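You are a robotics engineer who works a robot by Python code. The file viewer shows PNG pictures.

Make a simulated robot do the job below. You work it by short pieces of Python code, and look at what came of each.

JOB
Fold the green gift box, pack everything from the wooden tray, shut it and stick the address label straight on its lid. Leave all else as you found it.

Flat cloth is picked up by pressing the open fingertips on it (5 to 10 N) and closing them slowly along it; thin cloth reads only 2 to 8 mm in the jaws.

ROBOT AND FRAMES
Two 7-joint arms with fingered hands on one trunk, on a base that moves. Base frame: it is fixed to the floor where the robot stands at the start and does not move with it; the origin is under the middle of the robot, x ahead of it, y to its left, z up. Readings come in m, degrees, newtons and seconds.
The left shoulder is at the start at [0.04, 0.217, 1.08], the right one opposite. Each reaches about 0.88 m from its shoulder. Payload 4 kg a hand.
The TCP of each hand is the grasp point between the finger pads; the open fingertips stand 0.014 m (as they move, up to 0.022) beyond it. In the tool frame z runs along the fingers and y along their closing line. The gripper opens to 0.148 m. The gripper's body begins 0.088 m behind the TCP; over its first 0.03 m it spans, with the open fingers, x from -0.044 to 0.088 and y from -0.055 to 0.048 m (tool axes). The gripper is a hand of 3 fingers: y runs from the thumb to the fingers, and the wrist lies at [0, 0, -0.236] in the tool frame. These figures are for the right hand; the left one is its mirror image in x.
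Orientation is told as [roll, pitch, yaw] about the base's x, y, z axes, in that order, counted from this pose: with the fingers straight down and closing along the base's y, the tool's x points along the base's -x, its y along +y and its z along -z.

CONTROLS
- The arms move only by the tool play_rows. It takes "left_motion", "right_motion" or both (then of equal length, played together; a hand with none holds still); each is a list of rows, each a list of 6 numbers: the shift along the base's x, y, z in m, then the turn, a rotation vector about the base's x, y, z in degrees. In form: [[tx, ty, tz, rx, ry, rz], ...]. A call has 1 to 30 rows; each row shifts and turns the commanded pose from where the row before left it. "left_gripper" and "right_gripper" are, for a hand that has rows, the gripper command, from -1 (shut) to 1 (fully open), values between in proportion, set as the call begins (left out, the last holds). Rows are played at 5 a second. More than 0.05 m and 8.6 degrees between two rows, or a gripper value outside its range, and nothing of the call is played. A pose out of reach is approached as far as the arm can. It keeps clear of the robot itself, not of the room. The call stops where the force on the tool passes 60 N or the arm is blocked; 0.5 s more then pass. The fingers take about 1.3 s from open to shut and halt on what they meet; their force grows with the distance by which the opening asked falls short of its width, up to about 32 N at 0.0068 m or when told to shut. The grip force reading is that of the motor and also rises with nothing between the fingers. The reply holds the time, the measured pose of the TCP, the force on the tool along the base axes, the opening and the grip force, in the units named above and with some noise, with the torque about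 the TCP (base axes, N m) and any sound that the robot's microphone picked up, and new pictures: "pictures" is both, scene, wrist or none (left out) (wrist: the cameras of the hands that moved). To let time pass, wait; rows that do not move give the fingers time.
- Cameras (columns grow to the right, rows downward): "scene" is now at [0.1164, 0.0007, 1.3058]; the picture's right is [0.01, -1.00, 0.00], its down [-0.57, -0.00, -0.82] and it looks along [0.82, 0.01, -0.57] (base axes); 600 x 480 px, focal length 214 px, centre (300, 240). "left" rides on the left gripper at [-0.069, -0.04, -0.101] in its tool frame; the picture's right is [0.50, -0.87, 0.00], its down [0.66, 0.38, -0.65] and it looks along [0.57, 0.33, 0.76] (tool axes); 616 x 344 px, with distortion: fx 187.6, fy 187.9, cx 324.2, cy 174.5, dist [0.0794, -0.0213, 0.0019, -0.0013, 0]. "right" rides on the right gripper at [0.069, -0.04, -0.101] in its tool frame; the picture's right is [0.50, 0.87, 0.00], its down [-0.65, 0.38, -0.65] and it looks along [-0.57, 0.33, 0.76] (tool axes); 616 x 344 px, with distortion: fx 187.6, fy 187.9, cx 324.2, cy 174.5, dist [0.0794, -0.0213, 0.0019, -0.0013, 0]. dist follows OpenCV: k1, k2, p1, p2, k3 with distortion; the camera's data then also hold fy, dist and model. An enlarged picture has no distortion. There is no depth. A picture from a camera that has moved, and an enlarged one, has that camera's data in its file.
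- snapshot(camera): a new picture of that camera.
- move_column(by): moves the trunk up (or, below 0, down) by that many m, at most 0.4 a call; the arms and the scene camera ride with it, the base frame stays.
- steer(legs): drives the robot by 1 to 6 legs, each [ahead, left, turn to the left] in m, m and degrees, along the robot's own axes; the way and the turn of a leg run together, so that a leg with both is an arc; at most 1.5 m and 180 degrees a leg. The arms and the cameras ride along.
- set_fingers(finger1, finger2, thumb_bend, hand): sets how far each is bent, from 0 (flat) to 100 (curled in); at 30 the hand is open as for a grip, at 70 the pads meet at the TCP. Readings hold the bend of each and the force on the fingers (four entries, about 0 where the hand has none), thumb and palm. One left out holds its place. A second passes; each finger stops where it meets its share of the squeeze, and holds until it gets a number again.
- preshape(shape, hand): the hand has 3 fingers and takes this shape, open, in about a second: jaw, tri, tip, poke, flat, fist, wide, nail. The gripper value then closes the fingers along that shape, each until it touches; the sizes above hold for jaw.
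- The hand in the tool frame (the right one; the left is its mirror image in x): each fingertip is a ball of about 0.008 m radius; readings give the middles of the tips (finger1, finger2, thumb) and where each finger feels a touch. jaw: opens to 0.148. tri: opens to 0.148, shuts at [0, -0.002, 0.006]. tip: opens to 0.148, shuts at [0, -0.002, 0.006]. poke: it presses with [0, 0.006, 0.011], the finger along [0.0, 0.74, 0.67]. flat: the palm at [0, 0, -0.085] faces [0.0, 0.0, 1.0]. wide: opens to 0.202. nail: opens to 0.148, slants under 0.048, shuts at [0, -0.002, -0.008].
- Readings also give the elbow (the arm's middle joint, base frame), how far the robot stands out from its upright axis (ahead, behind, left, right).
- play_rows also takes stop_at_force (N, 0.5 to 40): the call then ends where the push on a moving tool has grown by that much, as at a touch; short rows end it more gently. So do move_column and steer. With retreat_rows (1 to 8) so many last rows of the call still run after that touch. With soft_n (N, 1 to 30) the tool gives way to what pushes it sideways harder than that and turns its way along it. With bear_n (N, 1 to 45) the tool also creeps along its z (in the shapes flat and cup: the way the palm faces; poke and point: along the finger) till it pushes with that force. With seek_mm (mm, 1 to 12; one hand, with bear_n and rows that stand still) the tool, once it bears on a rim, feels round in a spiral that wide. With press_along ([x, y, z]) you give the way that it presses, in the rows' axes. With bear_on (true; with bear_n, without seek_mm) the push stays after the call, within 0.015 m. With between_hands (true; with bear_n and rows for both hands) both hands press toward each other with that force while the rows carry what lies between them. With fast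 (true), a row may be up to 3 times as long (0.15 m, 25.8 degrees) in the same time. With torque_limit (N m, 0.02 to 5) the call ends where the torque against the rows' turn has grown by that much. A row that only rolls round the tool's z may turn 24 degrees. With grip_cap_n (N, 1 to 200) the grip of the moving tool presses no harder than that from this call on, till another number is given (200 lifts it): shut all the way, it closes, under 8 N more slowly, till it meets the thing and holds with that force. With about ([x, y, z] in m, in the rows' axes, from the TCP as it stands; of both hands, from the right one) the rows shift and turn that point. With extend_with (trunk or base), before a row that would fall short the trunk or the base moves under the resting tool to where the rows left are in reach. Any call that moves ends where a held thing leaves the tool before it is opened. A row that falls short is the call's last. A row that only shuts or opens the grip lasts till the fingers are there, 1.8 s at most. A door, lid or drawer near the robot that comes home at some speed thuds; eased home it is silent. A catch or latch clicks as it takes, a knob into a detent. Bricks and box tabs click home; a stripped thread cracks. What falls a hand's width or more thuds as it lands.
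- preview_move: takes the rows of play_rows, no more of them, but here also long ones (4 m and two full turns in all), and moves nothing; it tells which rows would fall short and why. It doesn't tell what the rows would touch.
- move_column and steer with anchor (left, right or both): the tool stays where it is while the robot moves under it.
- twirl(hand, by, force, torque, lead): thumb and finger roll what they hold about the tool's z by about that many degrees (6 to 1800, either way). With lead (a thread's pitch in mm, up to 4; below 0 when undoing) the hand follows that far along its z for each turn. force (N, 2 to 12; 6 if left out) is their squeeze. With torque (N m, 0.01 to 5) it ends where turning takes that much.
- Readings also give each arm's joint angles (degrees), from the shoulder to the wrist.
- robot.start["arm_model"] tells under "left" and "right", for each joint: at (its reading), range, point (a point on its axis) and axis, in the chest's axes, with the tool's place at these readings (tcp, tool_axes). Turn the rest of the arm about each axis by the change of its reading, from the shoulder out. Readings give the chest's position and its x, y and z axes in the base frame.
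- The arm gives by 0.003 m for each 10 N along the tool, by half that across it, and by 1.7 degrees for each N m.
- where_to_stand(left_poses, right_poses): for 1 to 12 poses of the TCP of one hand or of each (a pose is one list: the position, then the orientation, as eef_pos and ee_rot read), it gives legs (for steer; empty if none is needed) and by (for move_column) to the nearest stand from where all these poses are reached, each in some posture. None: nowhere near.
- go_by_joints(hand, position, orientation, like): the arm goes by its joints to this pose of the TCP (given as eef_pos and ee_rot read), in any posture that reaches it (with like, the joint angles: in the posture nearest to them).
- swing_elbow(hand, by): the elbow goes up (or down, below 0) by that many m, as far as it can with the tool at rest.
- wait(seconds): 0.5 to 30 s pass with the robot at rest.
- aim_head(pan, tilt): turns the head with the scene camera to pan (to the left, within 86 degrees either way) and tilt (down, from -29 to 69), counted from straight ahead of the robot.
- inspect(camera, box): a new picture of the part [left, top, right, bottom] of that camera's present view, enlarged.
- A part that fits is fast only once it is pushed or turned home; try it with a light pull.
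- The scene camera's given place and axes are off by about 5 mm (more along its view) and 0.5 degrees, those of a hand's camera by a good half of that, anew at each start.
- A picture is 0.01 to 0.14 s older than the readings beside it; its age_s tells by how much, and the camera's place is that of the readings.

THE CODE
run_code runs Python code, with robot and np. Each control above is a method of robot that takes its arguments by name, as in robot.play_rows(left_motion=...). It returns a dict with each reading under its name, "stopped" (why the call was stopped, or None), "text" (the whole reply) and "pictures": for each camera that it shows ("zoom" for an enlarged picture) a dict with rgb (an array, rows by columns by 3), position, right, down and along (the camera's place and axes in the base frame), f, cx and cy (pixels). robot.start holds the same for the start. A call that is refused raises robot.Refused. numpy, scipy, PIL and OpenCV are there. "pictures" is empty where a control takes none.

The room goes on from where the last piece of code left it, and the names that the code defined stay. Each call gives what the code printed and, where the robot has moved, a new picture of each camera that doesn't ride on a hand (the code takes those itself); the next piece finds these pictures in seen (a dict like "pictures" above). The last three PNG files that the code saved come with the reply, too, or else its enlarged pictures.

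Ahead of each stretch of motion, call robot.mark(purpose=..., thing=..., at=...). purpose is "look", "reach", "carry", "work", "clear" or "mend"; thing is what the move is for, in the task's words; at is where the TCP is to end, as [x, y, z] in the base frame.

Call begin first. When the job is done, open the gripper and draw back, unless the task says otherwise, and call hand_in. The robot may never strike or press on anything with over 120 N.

Request:
begin()

```text
The code runs in /workdir/runs/start0.
time_s: 0.0
left_eef_pos: [0.3455, 0.1664, 1.112]
left_ee_rot: [0.0, -0.1, 0.1]
left_wrist_force: [1.0, 0.1, 0.2]
left_ft_torque: [0.03, 0.03, -0.03]
left_finger_gap: 0.1477
left_grasp_force: 0.1
left_shape: jaw
left_bend: [30.0, 30.0, 30.0]
left_finger forces: [0.1, 0.0, 0.0, 0.0, 0.1, 0.0]
left_fingertips: [[-0.0711, 0.041, 0.0058], [0.0711, 0.041, 0.0061], [-0.0002, -0.0815, 0.0061]]
left_joint angles: [123.3, 38.8, -78.2, 114.2, -102.4, 135.7, -56.8]
left_elbow: [0.2893, 0.4202, 1.2512]
right_eef_pos: [0.4216, -0.1654, 1.0404]
right_ee_rot: [-0.1, 0.1, 0.0]
right_wrist_force: [0.1, 0.5, -0.3]
right_ft_torque: [-0.01, 0.01, 0.0]
right_finger_gap: 0.1477
right_grasp_force: 0.1
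right_shape: jaw
right_bend: [30.0, 30.0, 30.0]
right_finger forces: [0.0, 0.1, 0.0, 0.0, 0.1, 0.0]
right_fingertips: [[0.0712, 0.0409, 0.0073], [-0.0711, 0.0411, 0.0062], [-0.0002, -0.0818, 0.0062]]
right_joint angles: [109.0, 37.2, -77.6, 109.0, -118.2, 135.9, 115.8]
right_elbow: [0.3288, -0.4143, 1.1863]
trunk travel left (down, up): [-0.25, 0.256]
robot x, y, heading: [0.0002, 0.0039, -0.2]
stands out: [0.504, 0.276, 0.491, 0.483]
chest position: [0.0047, -0.0005, 1.0799]
chest axes: [[1.0, 0.0, -0.0041], [0.0, 1.0, 0.0], [0.0041, 0.0, 1.0]]
head pan, tilt: [0.4, 34.9]
at 0 s; pictures: scene
```

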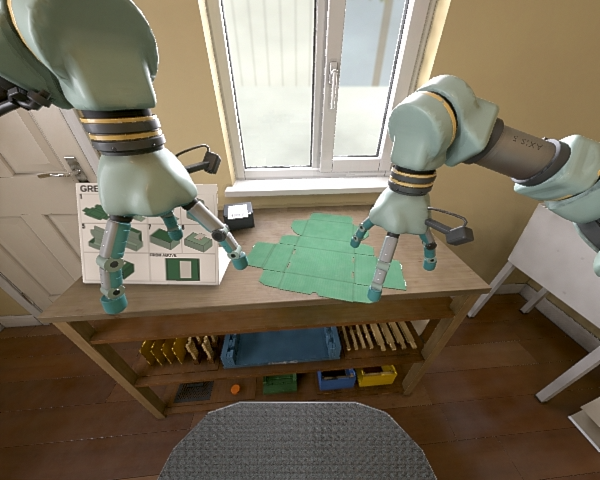

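```python
from PIL import Image
print(robot.start.keys())
print(robot.start['arm_model'])
def save(p,name):
    Image.fromarray(np.asarray(p['rgb']).astype('uint8')).save(name)
r=robot.inspect(camera='scene',box=[70,170,230,298])
print(r['text'])
save(r['pictures']['zoom'],'a.png')
r=robot.inspect(camera='scene',box=[230,180,430,340])
save(r['pictures']['zoom'],'b.png')
r=robot.snapshot(camera='left')
print({k:v for k,v in r['pictures']['left'].items() if k!='rgb'})
save(r['pictures']['left'],'c.png')
```

```text
dict_keys(['stopped', 'text', 'time_s', 'left_eef_pos', 'left_ee_rot', 'left_wrist_force', 'left_ft_torque', 'left_finger_gap', 'left_grasp_force', 'left_shape', 'left_bend', 'left_finger forces', 'left_fingertips', 'left_joint angles', 'left_elbow', 'right_eef_pos', 'right_ee_rot', 'right_wrist_force', 'right_ft_torque', 'right_finger_gap', 'right_grasp_force', 'right_shape', 'right_bend', 'right_finger forces', 'right_fingertips', 'right_joint angles', 'right_elbow', 'trunk travel left (down, up)', 'robot x, y, heading', 'stands out', 'chest position', 'chest axes', 'head pan, tilt', 'pictures', 'arm_model'])
{'left': {'at': [123.31, 38.79, -78.23, 114.18, -102.42, 135.74, -56.8], 'range': [[-66.0, 170.0], [-23.0, 147.0], [-147.0, 147.0], [2.0, 144.0], [-164.0, 164.0], [-164.0, 164.0], [-172.0, 172.0]], 'point': [[0.0355, 0.1464, 0.001], [0.0355, 0.2165, 0.001], [0.1067, 0.2852, 0.0482], [0.2848, 0.4224, 0.1736], [0.3161, 0.3455, 0.2173], [0.3345, 0.1655, 0.2716], [0.3349, 0.1655, 0.2166]], 'axis': [[0.0, -1.0, 0.0], [-0.5526, 0.0, 0.8334], [-0.6496, -0.6264, -0.4308], [0.6475, -0.159, -0.7453], [-0.0973, 0.9527, -0.2878], [0.4699, 0.7251, 0.5035], [-0.0074, 0.0003, 1.0]], 'slides': [False, False, False, False, False, False, False], 'tcp': [0.3363, 0.1655, 0.036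], 'tool_axes': [[-1.0, -0.0007, -0.0074], [-0.0007, 1.0, -0.0003], [0.0074, -0.0003, -1.0]]}, 'right': {'at': [109.0, 37.2, -77.58, 108.98, -118.19, 135.95, 115.82], 'range': [[-66.0, 170.0], [-23.0, 147.0], [-147.0, 147.0], [2.0, 144.0], [-164.0, 164.0], [-164.0, 164.0], [-172.0, 172.0]], 'point': [[0.0355, -0.1464, 0.001], [0.0355, -0.2166, 0.001], [0.1179, -0.2828, 0.0297], [0.3248, -0.414, 0.1088], [0.3701, -0.3407, 0.146], [0.4108, -0.1646, 0.2009], [0.4112, -0.1646, 0.1459]], 'axis': [[0.0, -1.0, 0.0], [0.3295, 0.0, -0.9441], [0.7521, -0.6046, 0.2625], [-0.4446, -0.1713, 0.8792], [0.2155, 0.9323, 0.2906], [-0.3739, 0.7796, -0.5024], [0.0069, 0.0004, -1.0]], 'slides': [False, False, False, False, False, False, False], 'tcp': [0.4125, -0.1645, -0.0348], 'tool_axes': [[-1.0, -0.0003, -0.0069], [-0.0003, 1.0, 0.0004], [0.0069, 0.0004, -1.0]]}}
3.75 times; it has an f, cx and cy of its own
{'position': array([0.4138, 0.1266, 1.2134]), 'right': array([-4.989e-01, -8.667e-01,  8.000e-04]), 'down': array([-0.6555,  0.3779,  0.6539]), 'along': array([-0.567 ,  0.3257, -0.7566]), 'f': 187.6, 'cx': 324.2, 'cy': 174.5, 'fy': 187.9, 'dist': array([ 0.0794, -0.0213,  0.0019, -0.0013,  0.    ]), 'model': 'radial', 'age_s': 0.09}
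at 0 s; pictures: a.png, b.png, c.png
```

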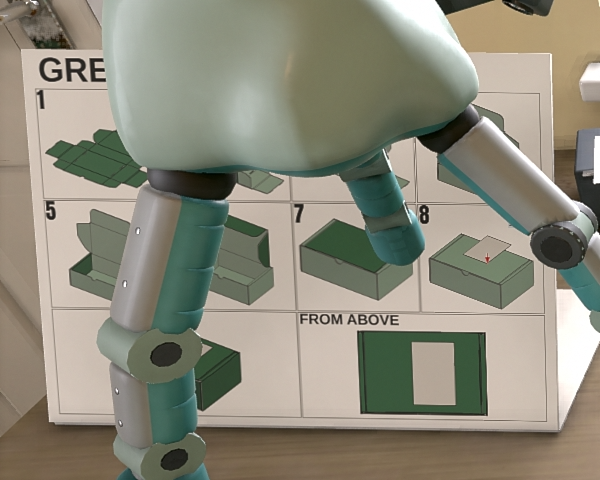

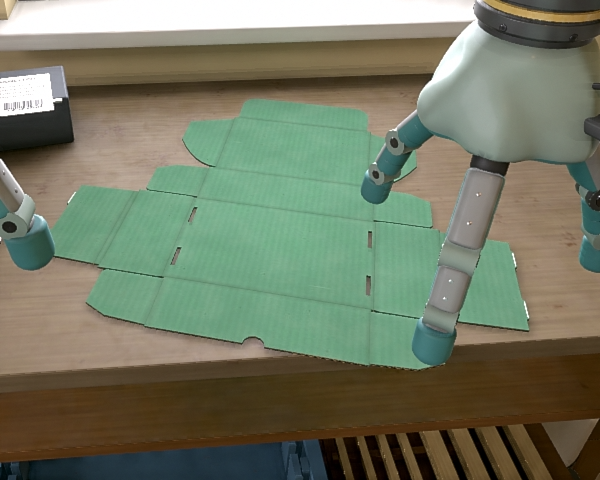

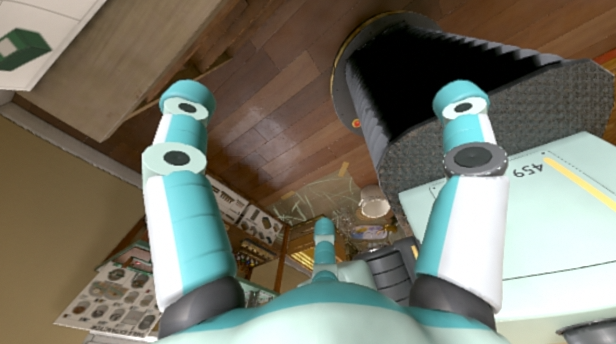

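```python
r=robot.snapshot(camera='right')
print({k:v for k,v in r['pictures']['right'].items() if k!='rgb'})
save(r['pictures']['right'],'a.png')
r=robot.inspect(camera='scene',box=[330,170,510,314])
save(r['pictures']['zoom'],'b.png')
r=robot.inspect(camera='scene',box=[150,150,300,270])
save(r['pictures']['zoom'],'c.png')
print({k:v for k,v in robot.start['pictures']['scene'].items() if k!='rgb'})
```

```text
{'position': array([ 0.3525, -0.2048,  1.1419]), 'right': array([-0.5011,  0.8654,  0.0017]), 'down': array([0.6549, 0.378 , 0.6544]), 'along': array([ 0.5657,  0.329 , -0.7562]), 'f': 187.6, 'cx': 324.2, 'cy': 174.5, 'fy': 187.9, 'dist': array([ 0.0794, -0.0213,  0.0019, -0.0013,  0.    ]), 'model': 'radial', 'age_s': 0.089}
{'position': array([1.1640e-01, 7.0000e-04, 1.3058e+00]), 'right': array([ 0.0072, -1.    ,  0.    ]), 'down': array([-0.5749, -0.0041, -0.8182]), 'along': array([ 0.8182,  0.0059, -0.5749]), 'f': 213.9, 'cx': 300.0, 'cy': 240.0, 'age_s': 0.102}
at 0 s; pictures: a.png, b.png, c.png
```

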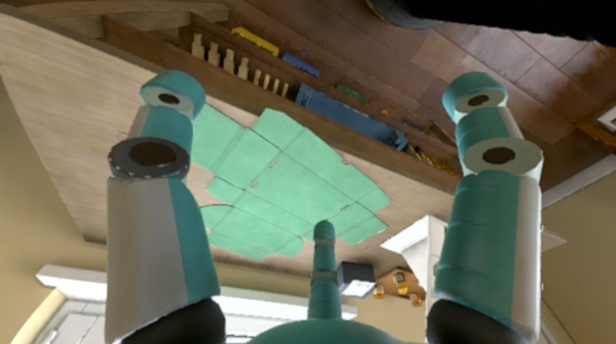

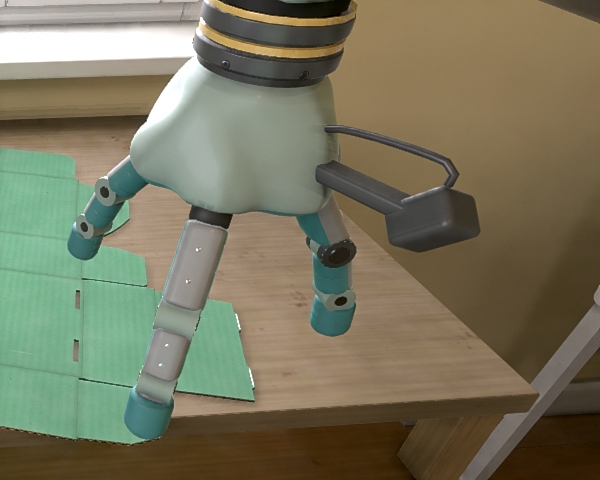

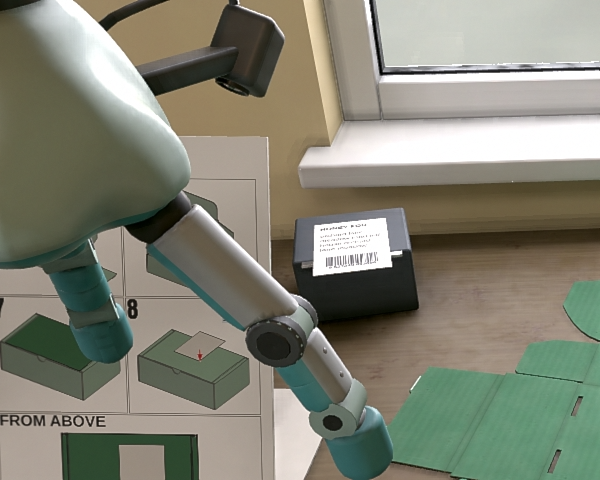

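```python
r=robot.inspect(camera='right',box=[325,230,455,320])
print({k:v for k,v in r['pictures']['zoom'].items() if k!='rgb'})
zR0=r['pictures']['zoom']
save(r['pictures']['zoom'],'a.png')
r=robot.inspect(camera='right',box=[150,90,430,280])
zR1=r['pictures']['zoom']
print({k:v for k,v in r['pictures']['zoom'].items() if k!='rgb'})
save(r['pictures']['zoom'],'b.png')
r=robot.inspect(camera='scene',box=[235,195,415,315])
zS1=r['pictures']['zoom']
print({k:v for k,v in r['pictures']['zoom'].items() if k!='rgb'})
save(r['pictures']['zoom'],'c.png')
```

```text
{'position': array([ 0.3525, -0.2048,  1.1419]), 'right': array([-0.5011,  0.8654,  0.0017]), 'down': array([0.6549, 0.378 , 0.6544]), 'along': array([ 0.5657,  0.329 , -0.7562]), 'f': 754.3, 'cx': 52.1, 'cy': -214.3, 'age_s': 0.089}
{'position': array([ 0.3525, -0.2048,  1.1419]), 'right': array([-0.5011,  0.8654,  0.0017]), 'down': array([0.6549, 0.378 , 0.6544]), 'along': array([ 0.5657,  0.329 , -0.7562]), 'f': 350.4, 'cx': 365.7, 'cy': 155.0, 'age_s': 0.089}
{'position': array([1.1640e-01, 7.0000e-04, 1.3058e+00]), 'right': array([ 0.0072, -1.    ,  0.    ]), 'down': array([-0.5749, -0.0041, -0.8182]), 'along': array([ 0.8182,  0.0059, -0.5749]), 'f': 713.0, 'cx': 216.7, 'cy': 190.0, 'age_s': 0.102}
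at 0 s; pictures: a.png, b.png, c.png
```

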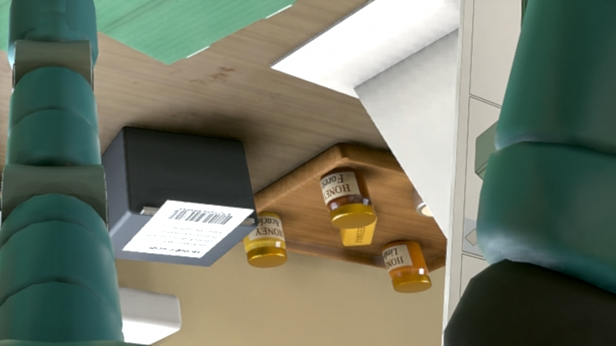

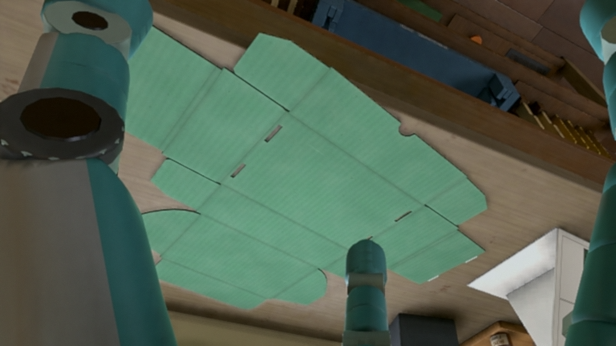

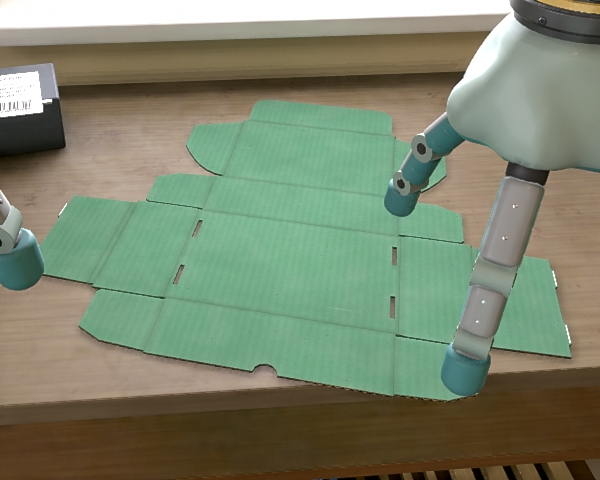

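```python
import cv2
np.set_printoptions(precision=4,suppress=True)
def ray(p,u,v):
    if p.get('dist') is not None:
        K=np.array([[p['f'],0,p['cx']],[0,p.get('fy',p['f']),p['cy']],[0,0,1]])
        xy=cv2.undistortPoints(np.array([[[u,v]]],float),K,np.array(p['dist']))[0,0]
    else:
        xy=[(u-p['cx'])/p['f'],(v-p['cy'])/p['f']]
    d=np.array(p['along'])+xy[0]*np.array(p['right'])+xy[1]*np.array(p['down'])
    return np.array(p['position']),d/np.linalg.norm(d)
def onz(p,u,v,z):
    o,d=ray(p,u,v); return o+d*(z-o[2])/d[2]
def tri(*obs):
    A=np.zeros((3,3));b=np.zeros(3);rs=[]
    for p,u,v in obs:
        o,d=ray(p,u,v);M=np.eye(3)-np.outer(d,d);A+=M;b+=M@o;rs.append((o,M))
    X=np.linalg.solve(A,b)
    return X,[round(float(np.linalg.norm(M@(X-o))),4) for o,M in rs]
def proj(p,X):
    X=np.atleast_2d(X)-np.array(p['position'])
    c=np.stack([X@np.array(p['right']),X@np.array(p['down']),X@np.array(p['along'])],1)
    if p.get('dist') is not None:
        K=np.array([[p['f'],0,p['cx']],[0,p.get('fy',p['f']),p['cy']],[0,0,1]])
        return cv2.projectPoints(c,np.zeros(3),np.zeros(3),K,np.array(p['dist']))[0][:,0]
    return np.stack([p['cx']+p['f']*c[:,0]/c[:,2],p['cy']+p['f']*c[:,1]/c[:,2]],1)
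for a,b in [((392,307),(274,133)),((394,256),(238,171)),((179,274),(403,216)),((264,365),(403,134)),((395,335),(290,111)),((165,297),(425,205))]:
    print(tri((zS1,*a),(zR1,*b)))
```

```text
(array([ 0.6338, -0.171 ,  0.8   ]), [0.0002, 0.0002])
(array([ 0.7214, -0.1904,  0.7948]), [0.0018, 0.0018])
(array([0.6716, 0.044 , 0.8118]), [0.0021, 0.0021])
(array([ 0.5499, -0.0385,  0.8098]), [0.0002, 0.0002])
(array([ 0.5934, -0.1661,  0.8018]), [0.0008, 0.0008])
(array([0.6346, 0.056 , 0.8139]), [0.0018, 0.0018])
at 0 s; pictures: none, as the robot has not moved
```

```python
def ortho(p,z,x0,x1,y0,y1,s=1500,grid=0.05,name=None):
    H=int((x1-x0)*s);W=int((y1-y0)*s)
    vv,uu=np.mgrid[0:H,0:W]
    X=np.stack([x1-vv/s,y1-uu/s,np.full(uu.shape,z)],-1).reshape(-1,3)
    uv=proj(p,X).reshape(H,W,2).astype('float32')
    im=cv2.remap(np.asarray(p['rgb']).astype('uint8'),uv[...,0],uv[...,1],cv2.INTER_CUBIC)
    im=np.ascontiguousarray(im)
    if grid:
        for x in np.arange(np.ceil(x0/grid)*grid,x1,grid):
            v=int(round((x1-x)*s));cv2.line(im,(0,v),(8,v),(255,0,0),1);cv2.putText(im,'%.2f'%x,(10,v+4),0,0.4,(255,0,0),1)
            for y in np.arange(np.ceil(y0/grid)*grid,y1,grid):
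                u=int(round((y1-y)*s));cv2.circle(im,(u,v),1,(255,0,0),-1)
        for y in np.arange(np.ceil(y0/grid)*grid,y1,grid):
            u=int(round((y1-y)*s));cv2.line(im,(u,0),(u,8),(255,0,0),1);cv2.putText(im,'%.2f'%y,(u-15,20),0,0.4,(255,0,0),1)
    if name: Image.fromarray(im).save(name)
    return im
ortho(zS1,0.803,0.48,1.08,-0.42,0.28,name='a.png')
ortho(zR1,0.803,0.48,1.08,-0.42,0.28,name='b.png')
ortho(robot.start['pictures']['scene'],0.80,0.4,1.3,-0.7,0.9,s=700,grid=0.1,name='c.png')
for uv in [(352,215),(265,255),(409,282),(357,235),(425,208)]:
    print(onz(zR0,*uv,0.85))
```

```text
[0.9158 0.472  0.85  ]
[1.049  0.4722 0.85  ]
[1.035  0.6823 0.85  ]
[0.9537 0.5167 0.85  ]
[0.8662 0.5219 0.85  ]
at 0 s; pictures: a.png, b.png, c.png
```

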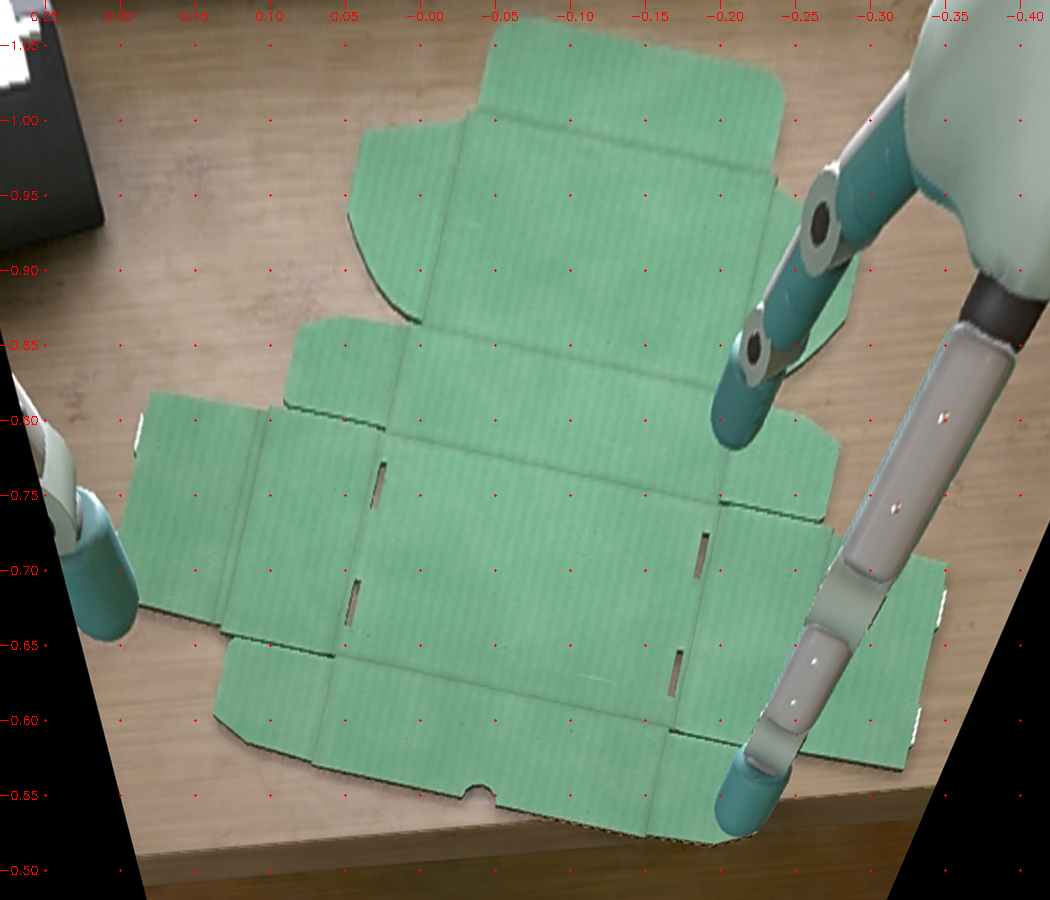

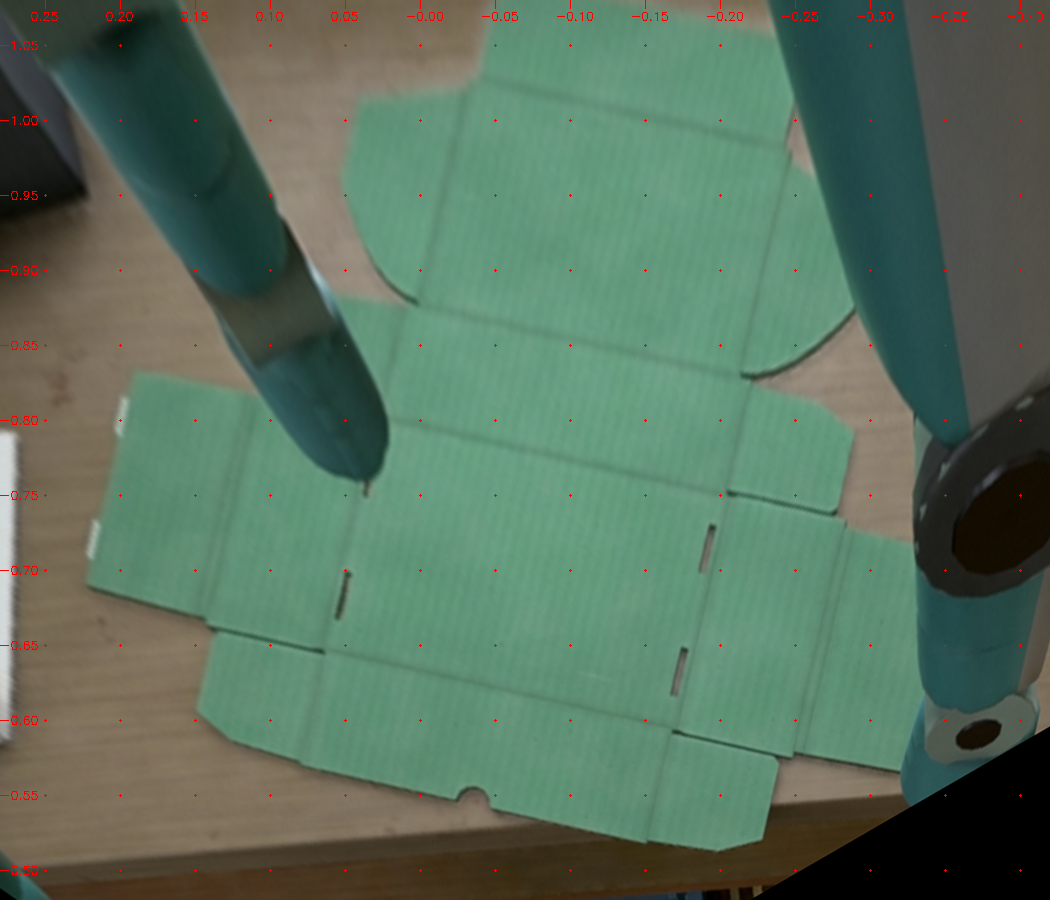

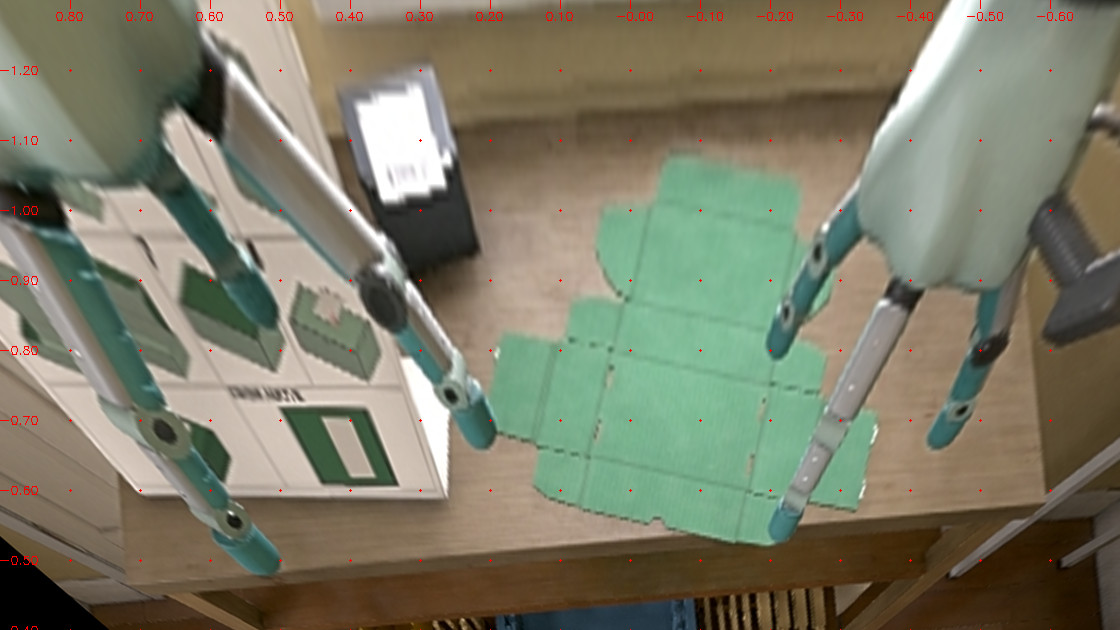

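```python
S0=robot.start['pictures']['scene']
L0=robot.snapshot(camera='left')['pictures']['left']
Image.fromarray(np.asarray(L0['rgb']).astype('uint8')).resize((1232,688),Image.LANCZOS).save('a.png')
def zoom(cam,box,name=None):
    p=robot.inspect(camera=cam,box=[int(b) for b in box])['pictures']['zoom']
    if name: save(p,name)
    return p
z1=zoom('scene',[235,230,335,310],'b.png')
z2=zoom('scene',[320,240,420,320],'c.png')
for z in (0.3,0.5,0.7,0.8,0.9):
    print(z,[onz(S0,*uv,z) for uv in [(240,402),(360,402),(385,413),(207,413),(437,478)]], proj(L0,[onz(S0,*uv,z) for uv in [(240,402),(360,402),(207,413)]]).round(0).tolist())
```

```text
0.3 [array([0.437 , 0.2392, 0.3   ]), array([ 0.4404, -0.2331,  0.3   ]), array([ 0.406 , -0.3204,  0.3   ]), array([0.4011, 0.3564, 0.3   ]), array([ 0.2404, -0.4321,  0.3   ])] [[294.0, 19.0], [430.0, -94.0], [276.0, 49.0]]
0.5 [array([0.3732, 0.1918, 0.5   ]), array([ 0.376 , -0.1866,  0.5   ]), array([ 0.3484, -0.2565,  0.5   ]), array([0.3445, 0.2857, 0.5   ]), array([ 0.2158, -0.3461,  0.5   ])] [[312.0, 37.0], [450.0, -70.0], [292.0, 65.0]]
0.7 [array([0.3095, 0.1444, 0.7   ]), array([ 0.3115, -0.1401,  0.7   ]), array([ 0.2908, -0.1927,  0.7   ]), array([0.2879, 0.215 , 0.7   ]), array([ 0.1911, -0.26  ,  0.7   ])] [[339.0, 64.0], [481.0, -31.0], [319.0, 89.0]]
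0.8 [array([0.2776, 0.1207, 0.8   ]), array([ 0.2793, -0.1169,  0.8   ]), array([ 0.262 , -0.1608,  0.8   ]), array([0.2596, 0.1796, 0.8   ]), array([ 0.1788, -0.217 ,  0.8   ])] [[360.0, 84.0], [503.0, -2.0], [338.0, 107.0]]
0.9 [array([0.2457, 0.0969, 0.9   ]), array([ 0.2471, -0.0936,  0.9   ]), array([ 0.2332, -0.1289,  0.9   ]), array([0.2313, 0.1442, 0.9   ]), array([ 0.1664, -0.1739,  0.9   ])] [[389.0, 112.0], [535.0, 37.0], [365.0, 132.0]]
at 0 s; pictures: a.png, b.png, c.png
```

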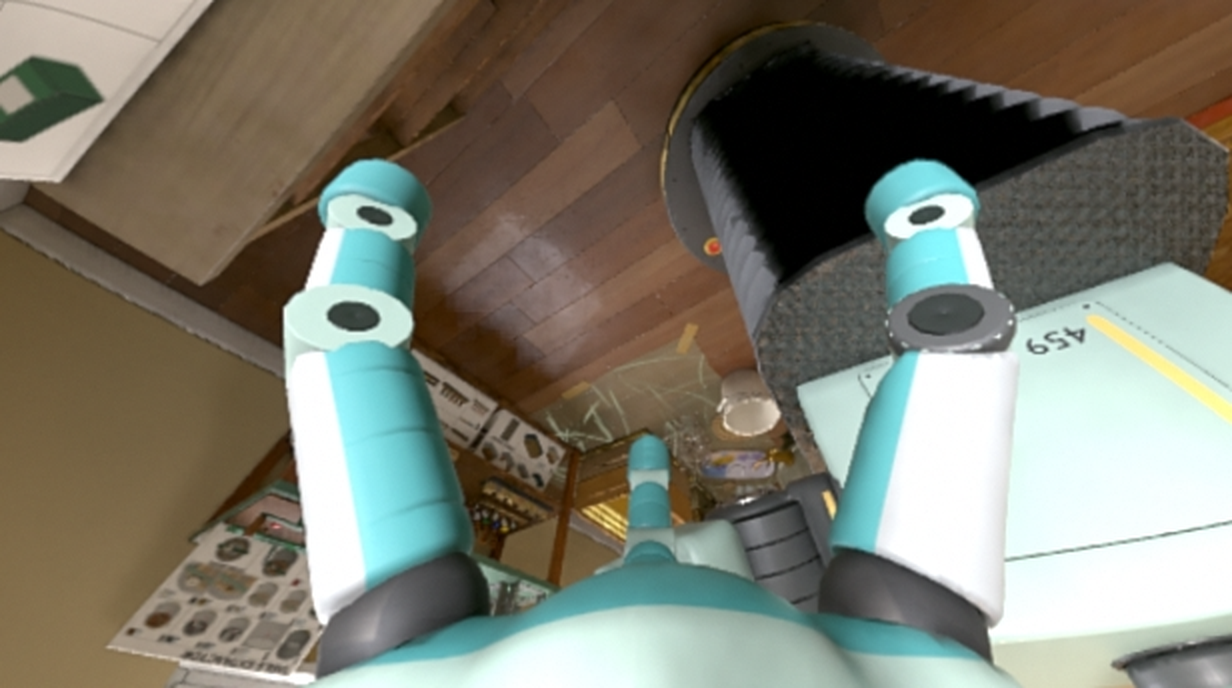

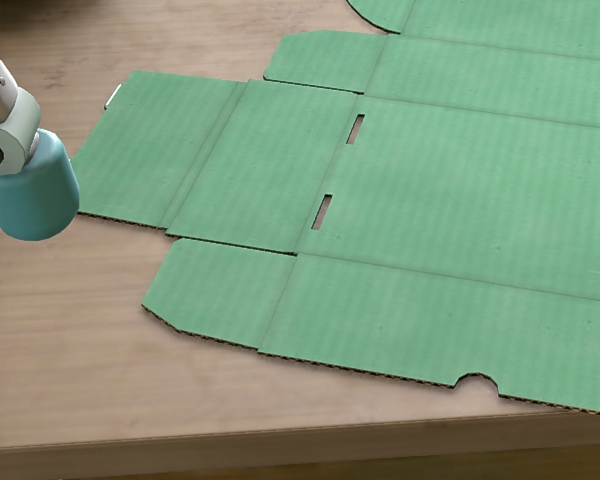

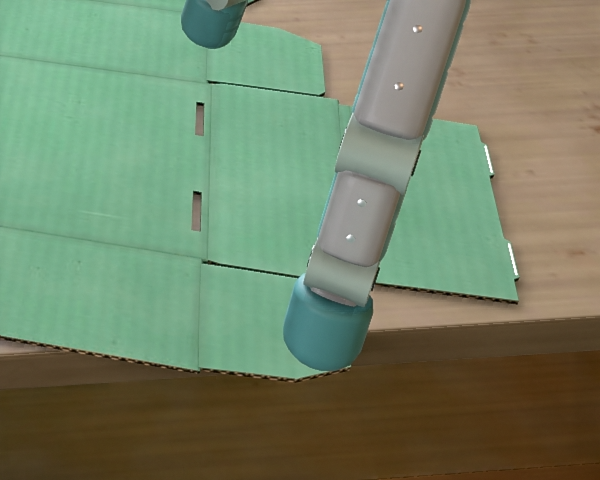

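```python
robot.mark(purpose='reach',thing='green gift box',at=[0.42,-0.165,1.20])
r=robot.move_column(by=0.16)
print(r['text'])
S1=robot.snapshot(camera='scene')['pictures']['scene']
zc=zoom('scene',[75,225,245,361],'a.png')
zt=zoom('scene',[130,200,280,320],'b.png')
zb=zoom('scene',[235,225,415,369],'c.png')
```

```text
time_s: 2.6
left_eef_pos: [0.3456, 0.1652, 1.2699]
left_ee_rot: [0.0, 0.0, 0.2]
left_wrist_force: [-0.3, 0.1, -0.6]
left_ft_torque: [0.02, 0.02, -0.02]
left_finger_gap: 0.1477
left_grasp_force: 0.1
left_shape: jaw
left_bend: [30.0, 30.0, 30.0]
left_finger forces: [0.1, 0.1, 0.1, 0.0, 0.0, 0.0]
left_fingertips: [[-0.0711, 0.041, 0.0058], [0.0711, 0.041, 0.0061], [-0.0002, -0.0815, 0.0061]]
left_joint angles: [123.4, 38.8, -78.5, 114.3, -102.1, 135.4, -56.6]
left_elbow: [0.2883, 0.424, 1.4108]
right_eef_pos: [0.4221, -0.1644, 1.1992]
right_ee_rot: [-0.1, 0.2, 0.0]
right_wrist_force: [-0.2, 0.0, 0.1]
right_ft_torque: [-0.02, 0.0, 0.01]
right_finger_gap: 0.1477
right_grasp_force: 0.1
right_shape: jaw
right_bend: [30.0, 30.0, 30.0]
right_finger forces: [0.0, 0.0, 0.0, 0.0, 0.0, 0.0]
right_fingertips: [[0.0712, 0.0409, 0.0073], [-0.0711, 0.0411, 0.0062], [-0.0002, -0.0818, 0.0062]]
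right_joint angles: [108.9, 37.2, -77.6, 109.1, -118.1, 135.9, 115.9]
right_elbow: [0.3299, -0.4135, 1.347]
trunk travel left (down, up): [-0.41, 0.096]
robot x, y, heading: [0.0002, 0.0039, -0.2]
stands out: [0.504, 0.276, 0.491, 0.483]
chest position: [0.0057, -0.0001, 1.2386]
chest axes: [[1.0, 0.0, -0.0044], [0.0, 1.0, 0.0], [0.0044, 0.0, 1.0]]
head pan, tilt: [0.4, 34.9]
at 3 s; pictures: scene, a.png, b.png, c.png
```

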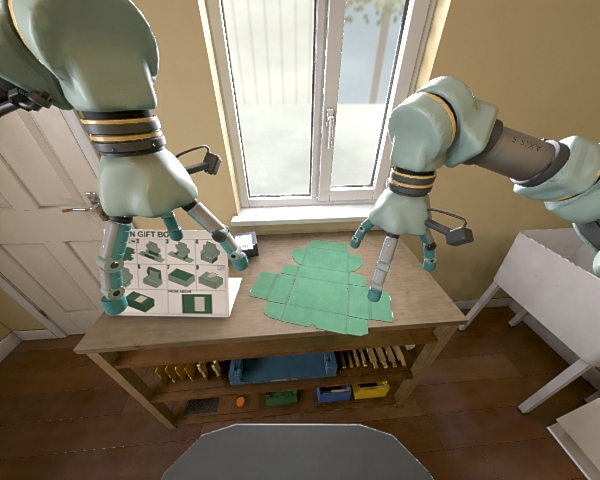

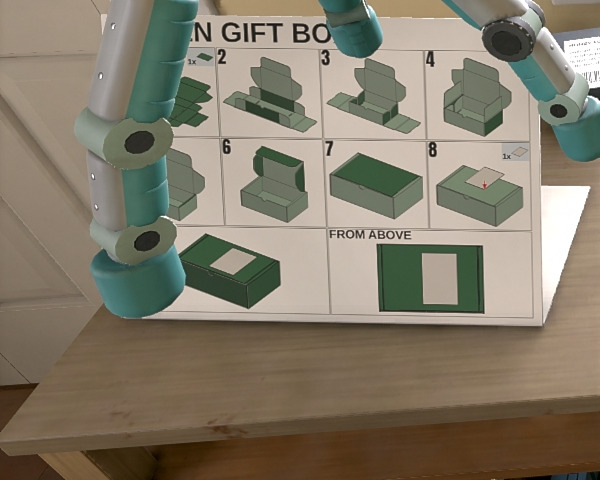

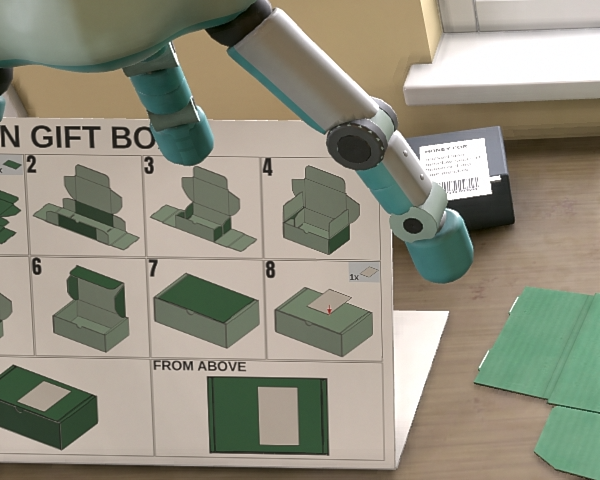

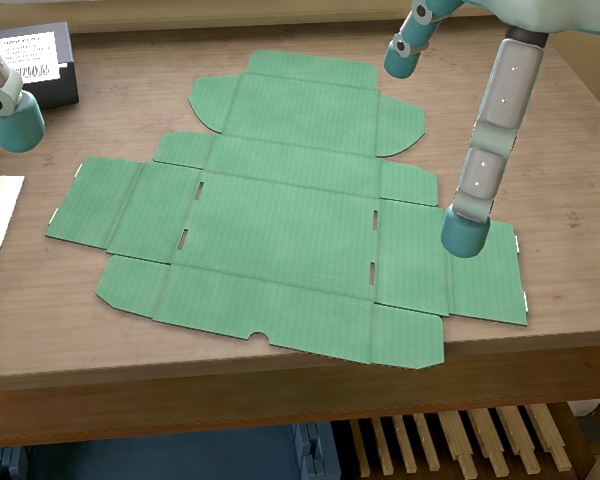

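```python
zc1=zoom('scene',[130,232,230,312])
Image.fromarray(np.asarray(zc1['rgb']).astype('uint8')).resize((1200,960),Image.LANCZOS).save('a.png')
ortho(zb,0.803,0.48,1.10,-0.42,0.28,name='b.png')
R1=robot.snapshot(camera='right')['pictures']['right']
zR2=zoom('right',[325,215,445,300],'c.png')
zc0=dict(S0);zc0.update(f=S0['f']*3.75,cx=(300-70)*3.75,cy=(240-170)*3.75)
print('card top right',tri((zc0,551,53),(zt,379,119)))
print('card bottom right',tri((zc0,557,432),(zt,396,469)))
for a,b in [((392,307),(372,274)),((394,256),(376,219)),((179,274),(182,239)),((198,228),(199,190)),((264,365),(259,332)),((570,356),(527,325)),((74,196),(86,155))]:
    print(tri((zS1,*a),(zb,*b)))
```

```text
card top right (array([0.7316, 0.257 , 1.0753]), [0.0041, 0.0041])
card bottom right (array([0.567 , 0.2503, 0.8207]), [0.0008, 0.0008])
(array([ 0.611 , -0.1637,  0.8223]), [0.0003, 0.0003])
(array([ 0.6969, -0.184 ,  0.8131]), [0.0006, 0.0006])
(array([0.6596, 0.0436, 0.8196]), [0.0007, 0.0007])
(array([0.7374, 0.0264, 0.8179]), [0.0006, 0.0006])
(array([ 0.5446, -0.0386,  0.8155]), [0.0005, 0.0005])
(array([ 0.5497, -0.3092,  0.8232]), [0.0007, 0.0007])
(array([0.8039, 0.1763, 0.813 ]), [0.0012, 0.0012])
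at 3 s; pictures: a.png, b.png, c.png
```

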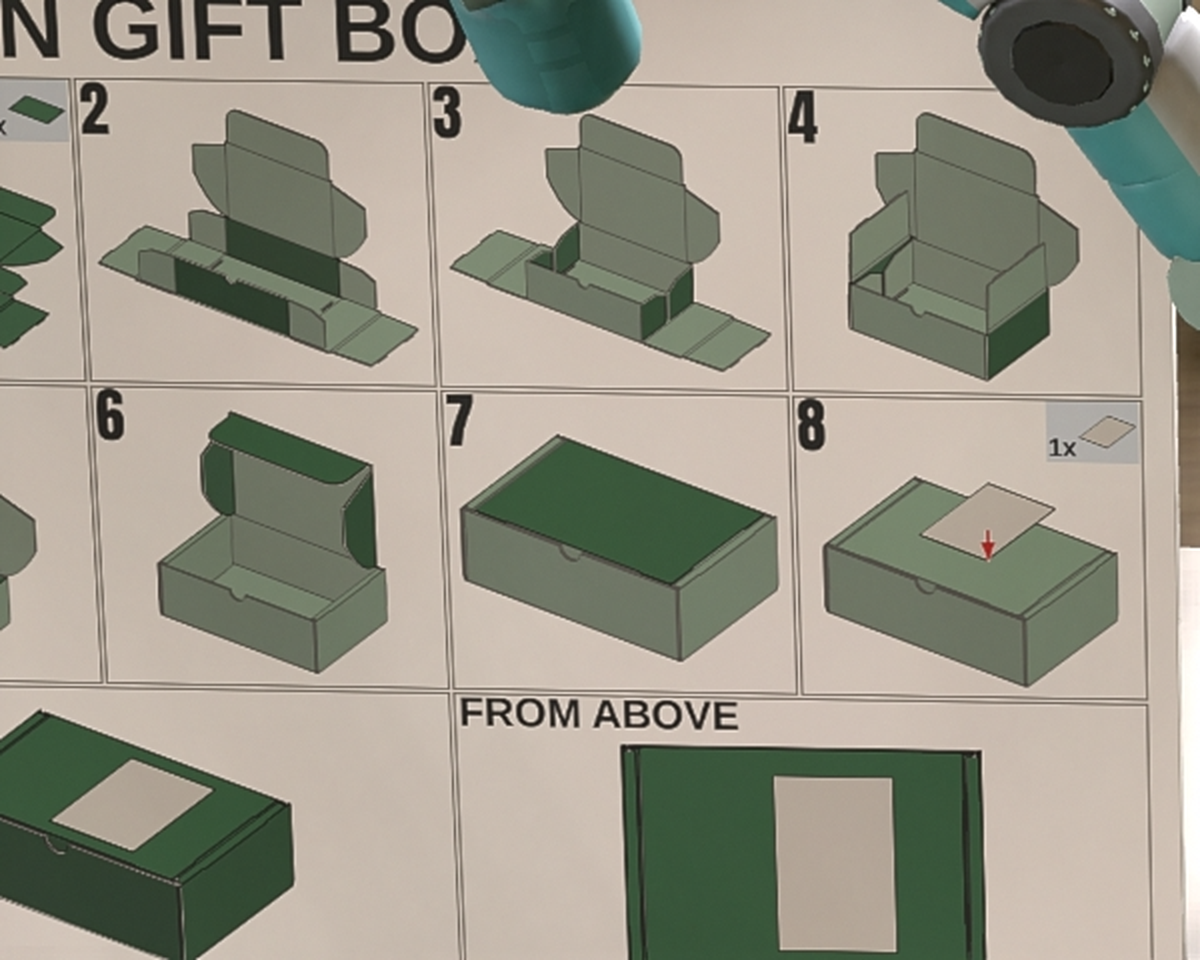

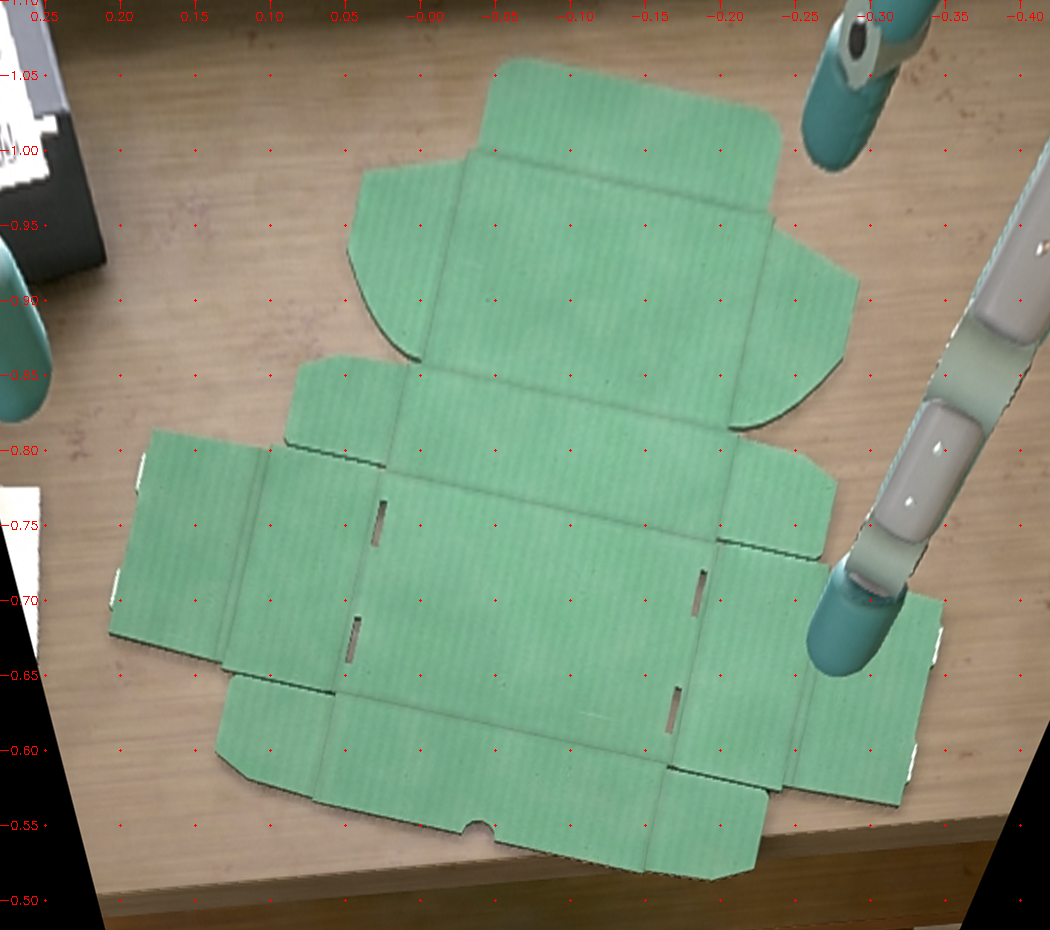

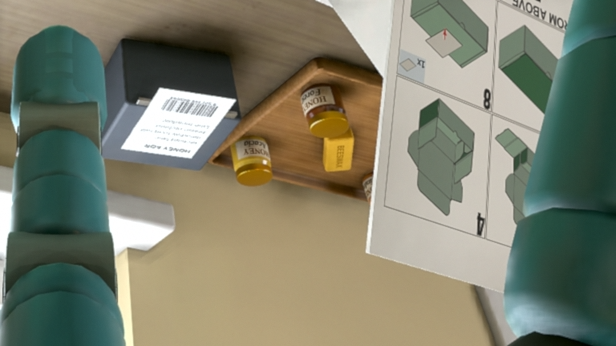

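```python
print('forest',tri((zR0,354,218),(zR2,328,126)))
print('acacia',tri((zR0,267,258),(zR2,254,177)))
print('wax',tri((zR0,343,246),(zR2,325,171)))
print('tray corner',tri((zR0,338,144),(zR2,318,58)))
print('label',tri((zR0,166,201),(zR2,158,88)),tri((zR0,255,210),(zR2,236,99)),tri((zR0,122,250),(zR2,121,148)),tri((zR0,199,258),(zR2,193,158)))
from scipy.spatial.transform import Rotation as Rot
from scipy.optimize import least_squares
AM=robot.start['arm_model']
R0=np.diag([-1.,1,-1])
def rpy2R(rpy): return Rot.from_euler('xyz',rpy,degrees=True).as_matrix()@R0
def R2rpy(R): return Rot.from_matrix(R@R0.T).as_euler('xyz',degrees=True)
def rodr(a,t):
    K=np.array([[0,-a[2],a[1]],[a[2],0,-a[0]],[-a[1],a[0],0]])
    return np.eye(3)+np.sin(t)*K+(1-np.cos(t))*K@K
def fk(h,q,chest):
    m=AM[h];R=np.eye(3);t=np.zeros(3);pts=[]
    for i in range(7):
        a=np.array(m['axis'][i]);a=a/np.linalg.norm(a);p=np.array(m['point'][i])
        pts.append(R@p+t)
        Ri=rodr(a,np.radians(q[i]-m['at'][i]))
        t=R@(p-Ri@p)+t;R=R@Ri
    tcp=R@np.array(m['tcp'])+t;Rt=R@np.array(m['tool_axes']).T
    cp,cR=chest
    return cp+cR@tcp,cR@Rt,[cp+cR@p for p in pts]
def chest_of(r): return np.array(r['chest position']),np.array(r['chest axes']).T
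for h in('left','right'):
    p,R,pts=fk(h,r[h+'_joint angles'],chest_of(r));print(p,R2rpy(R),pts[3],r[h+'_eef_pos'],r[h+'_elbow'])
print(r.keys())
```

```text
forest (array([0.872 , 0.42  , 0.8752]), [0.0006, 0.0006])
acacia (array([1.0022, 0.4287, 0.8721]), [0.0, 0.0])
wax (array([0.9779, 0.5191, 0.8533]), [0.0002, 0.0002])
tray corner (array([0.8303, 0.3799, 0.8317]), [0.0017, 0.0017])
label (array([0.8642, 0.197 , 0.9039]), [0.0, 0.0]) (array([0.8431, 0.2701, 0.9041]), [0.0003, 0.0003]) (array([0.9705, 0.2256, 0.9052]), [0.0003, 0.0003]) (array([0.952 , 0.2987, 0.9052]), [0.0017, 0.0017])
[0.3417 0.1653 1.2722] [ 0.0372 -0.0527  0.0125] [0.2911 0.4223 1.4112] [0.3456, 0.1652, 1.2699] [0.2883, 0.424, 1.4108]
[ 0.4174 -0.1645  1.201 ] [-0.0063 -0.0067  0.0888] [ 0.3312 -0.4141  1.3455] [0.4221, -0.1644, 1.1992] [0.3299, -0.4135, 1.347]
dict_keys(['stopped', 'text', 'time_s', 'left_eef_pos', 'left_ee_rot', 'left_wrist_force', 'left_ft_torque', 'left_finger_gap', 'left_grasp_force', 'left_shape', 'left_bend', 'left_finger forces', 'left_fingertips', 'left_joint angles', 'left_elbow', 'right_eef_pos', 'right_ee_rot', 'right_wrist_force', 'right_ft_torque', 'right_finger_gap', 'right_grasp_force', 'right_shape', 'right_bend', 'right_finger forces', 'right_fingertips', 'right_joint angles', 'right_elbow', 'trunk travel left (down, up)', 'robot x, y, heading', 'stands out', 'chest position', 'chest axes', 'head pan, tilt', 'pictures'])
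at 3 s; pictures: none, as the robot has not moved
```

```python
zoom('scene',[90,268,140,318],'a.png')
zoom('scene',[212,232,262,278],'b.png')
zoom('right',[100,55,260,175],'c.png')
print(robot.where_to_stand(left_poses=[[0.68,0.0,0.83,0,0,0]],right_poses=[[0.55,-0.15,0.83,0,-45,0],[0.85,-0.3,0.83,0,0,0]])['text'])
```

```text
legs: [[0.225, -0.225, 0.0], [0.0, 0.0, 15.0]]
by: -0.2
at 3 s; pictures: scene, a.png, b.png, c.png
```

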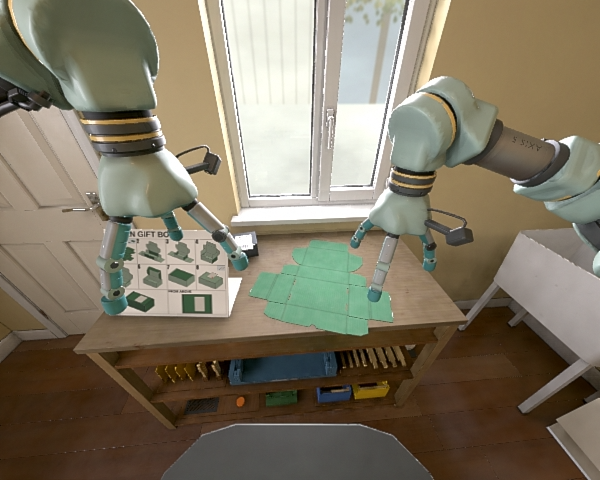

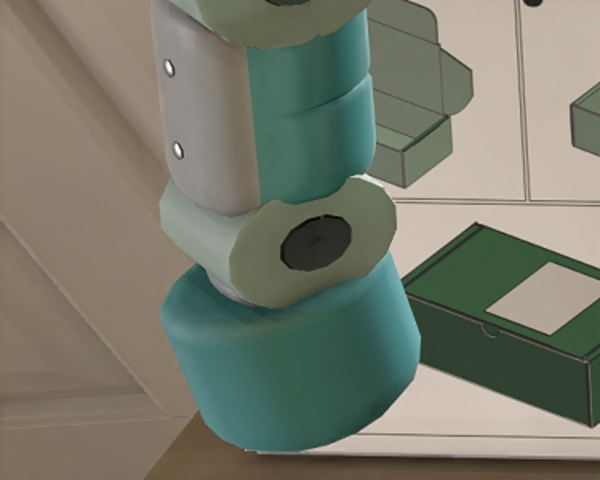

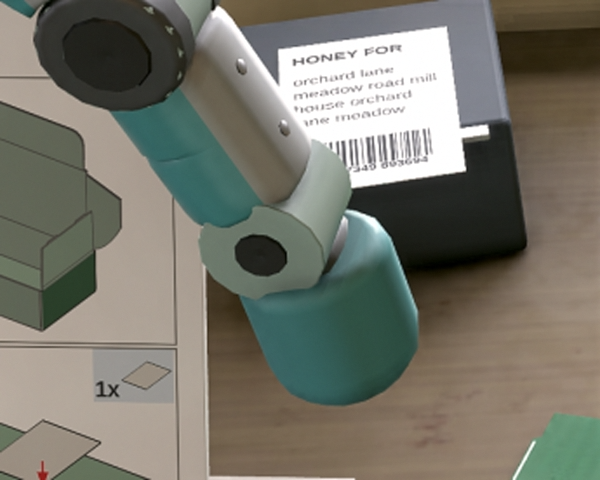

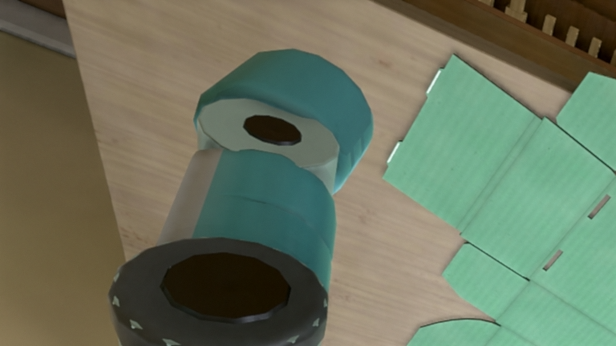

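```python
robot.mark(purpose='reach',thing='green gift box',at=[0.64,-0.29,1.20])
r=robot.steer(legs=[[0.22,-0.125,0]])
print(r['text'])
r=robot.aim_head(pan=0,tilt=52)
S2=r['pictures']['scene']
print({k:v for k,v in S2.items() if k!='rgb'})
uv=proj(S2,[[0.75,-0.07,0.817]])[0];print(uv)
zb2=zoom('scene',[uv[0]-115,uv[1]-85,uv[0]+115,uv[1]+99],'a.png')
ortho(zb2,0.817,0.48,1.10,-0.42,0.28,name='b.png')
```

```text
time_s: 5.5
left_eef_pos: [0.564, 0.0417, 1.272]
left_ee_rot: [0.0, 0.1, 0.2]
left_wrist_force: [-0.2, 1.0, 0.6]
left_ft_torque: [0.05, -0.02, 0.0]
left_finger_gap: 0.1477
left_grasp_force: 0.0
left_shape: jaw
left_bend: [30.0, 30.0, 30.0]
left_finger forces: [0.0, 0.0, 0.0, 0.0, 0.1, 0.0]
left_fingertips: [[-0.0711, 0.041, 0.0058], [0.0711, 0.041, 0.0061], [-0.0002, -0.0815, 0.0061]]
left_joint angles: [123.6, 38.8, -78.4, 114.2, -102.1, 135.5, -56.7]
left_elbow: [0.508, 0.2962, 1.4115]
right_eef_pos: [0.6397, -0.289, 1.1991]
right_ee_rot: [0.0, 0.0, 0.1]
right_wrist_force: [0.5, -0.3, -0.4]
right_ft_torque: [0.0, 0.02, 0.0]
right_finger_gap: 0.1477
right_grasp_force: 0.0
right_shape: jaw
right_bend: [30.0, 30.0, 30.0]
right_finger forces: [0.1, 0.0, 0.1, 0.0, 0.0, 0.0]
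right_fingertips: [[0.0712, 0.0409, 0.0073], [-0.0711, 0.0411, 0.0062], [-0.0002, -0.0818, 0.0062]]
right_joint angles: [109.1, 37.2, -77.6, 109.0, -118.1, 135.9, 115.9]
right_elbow: [0.5476, -0.5378, 1.3462]
trunk travel left (down, up): [-0.41, 0.096]
robot x, y, heading: [0.2185, -0.1274, 0.2]
stands out: [0.503, 0.276, 0.491, 0.482]
chest position: [0.223, -0.126, 1.2393]
chest axes: [[1.0, 0.0024, -0.0035], [-0.0024, 1.0, -0.0003], [0.0035, 0.0003, 1.0]]
head pan, tilt: [0.4, 34.9]
{'position': array([ 0.3222, -0.1254,  1.4397]), 'right': array([ 0.0039, -1.    ,  0.    ]), 'down': array([-0.7897, -0.0031, -0.6135]), 'along': array([ 0.6135,  0.0024, -0.7897]), 'f': 213.9, 'cx': 300.0, 'cy': 240.0, 'age_s': 0.093}
[284.7638 252.4827]
at 7 s; pictures: scene, a.png, b.png
```

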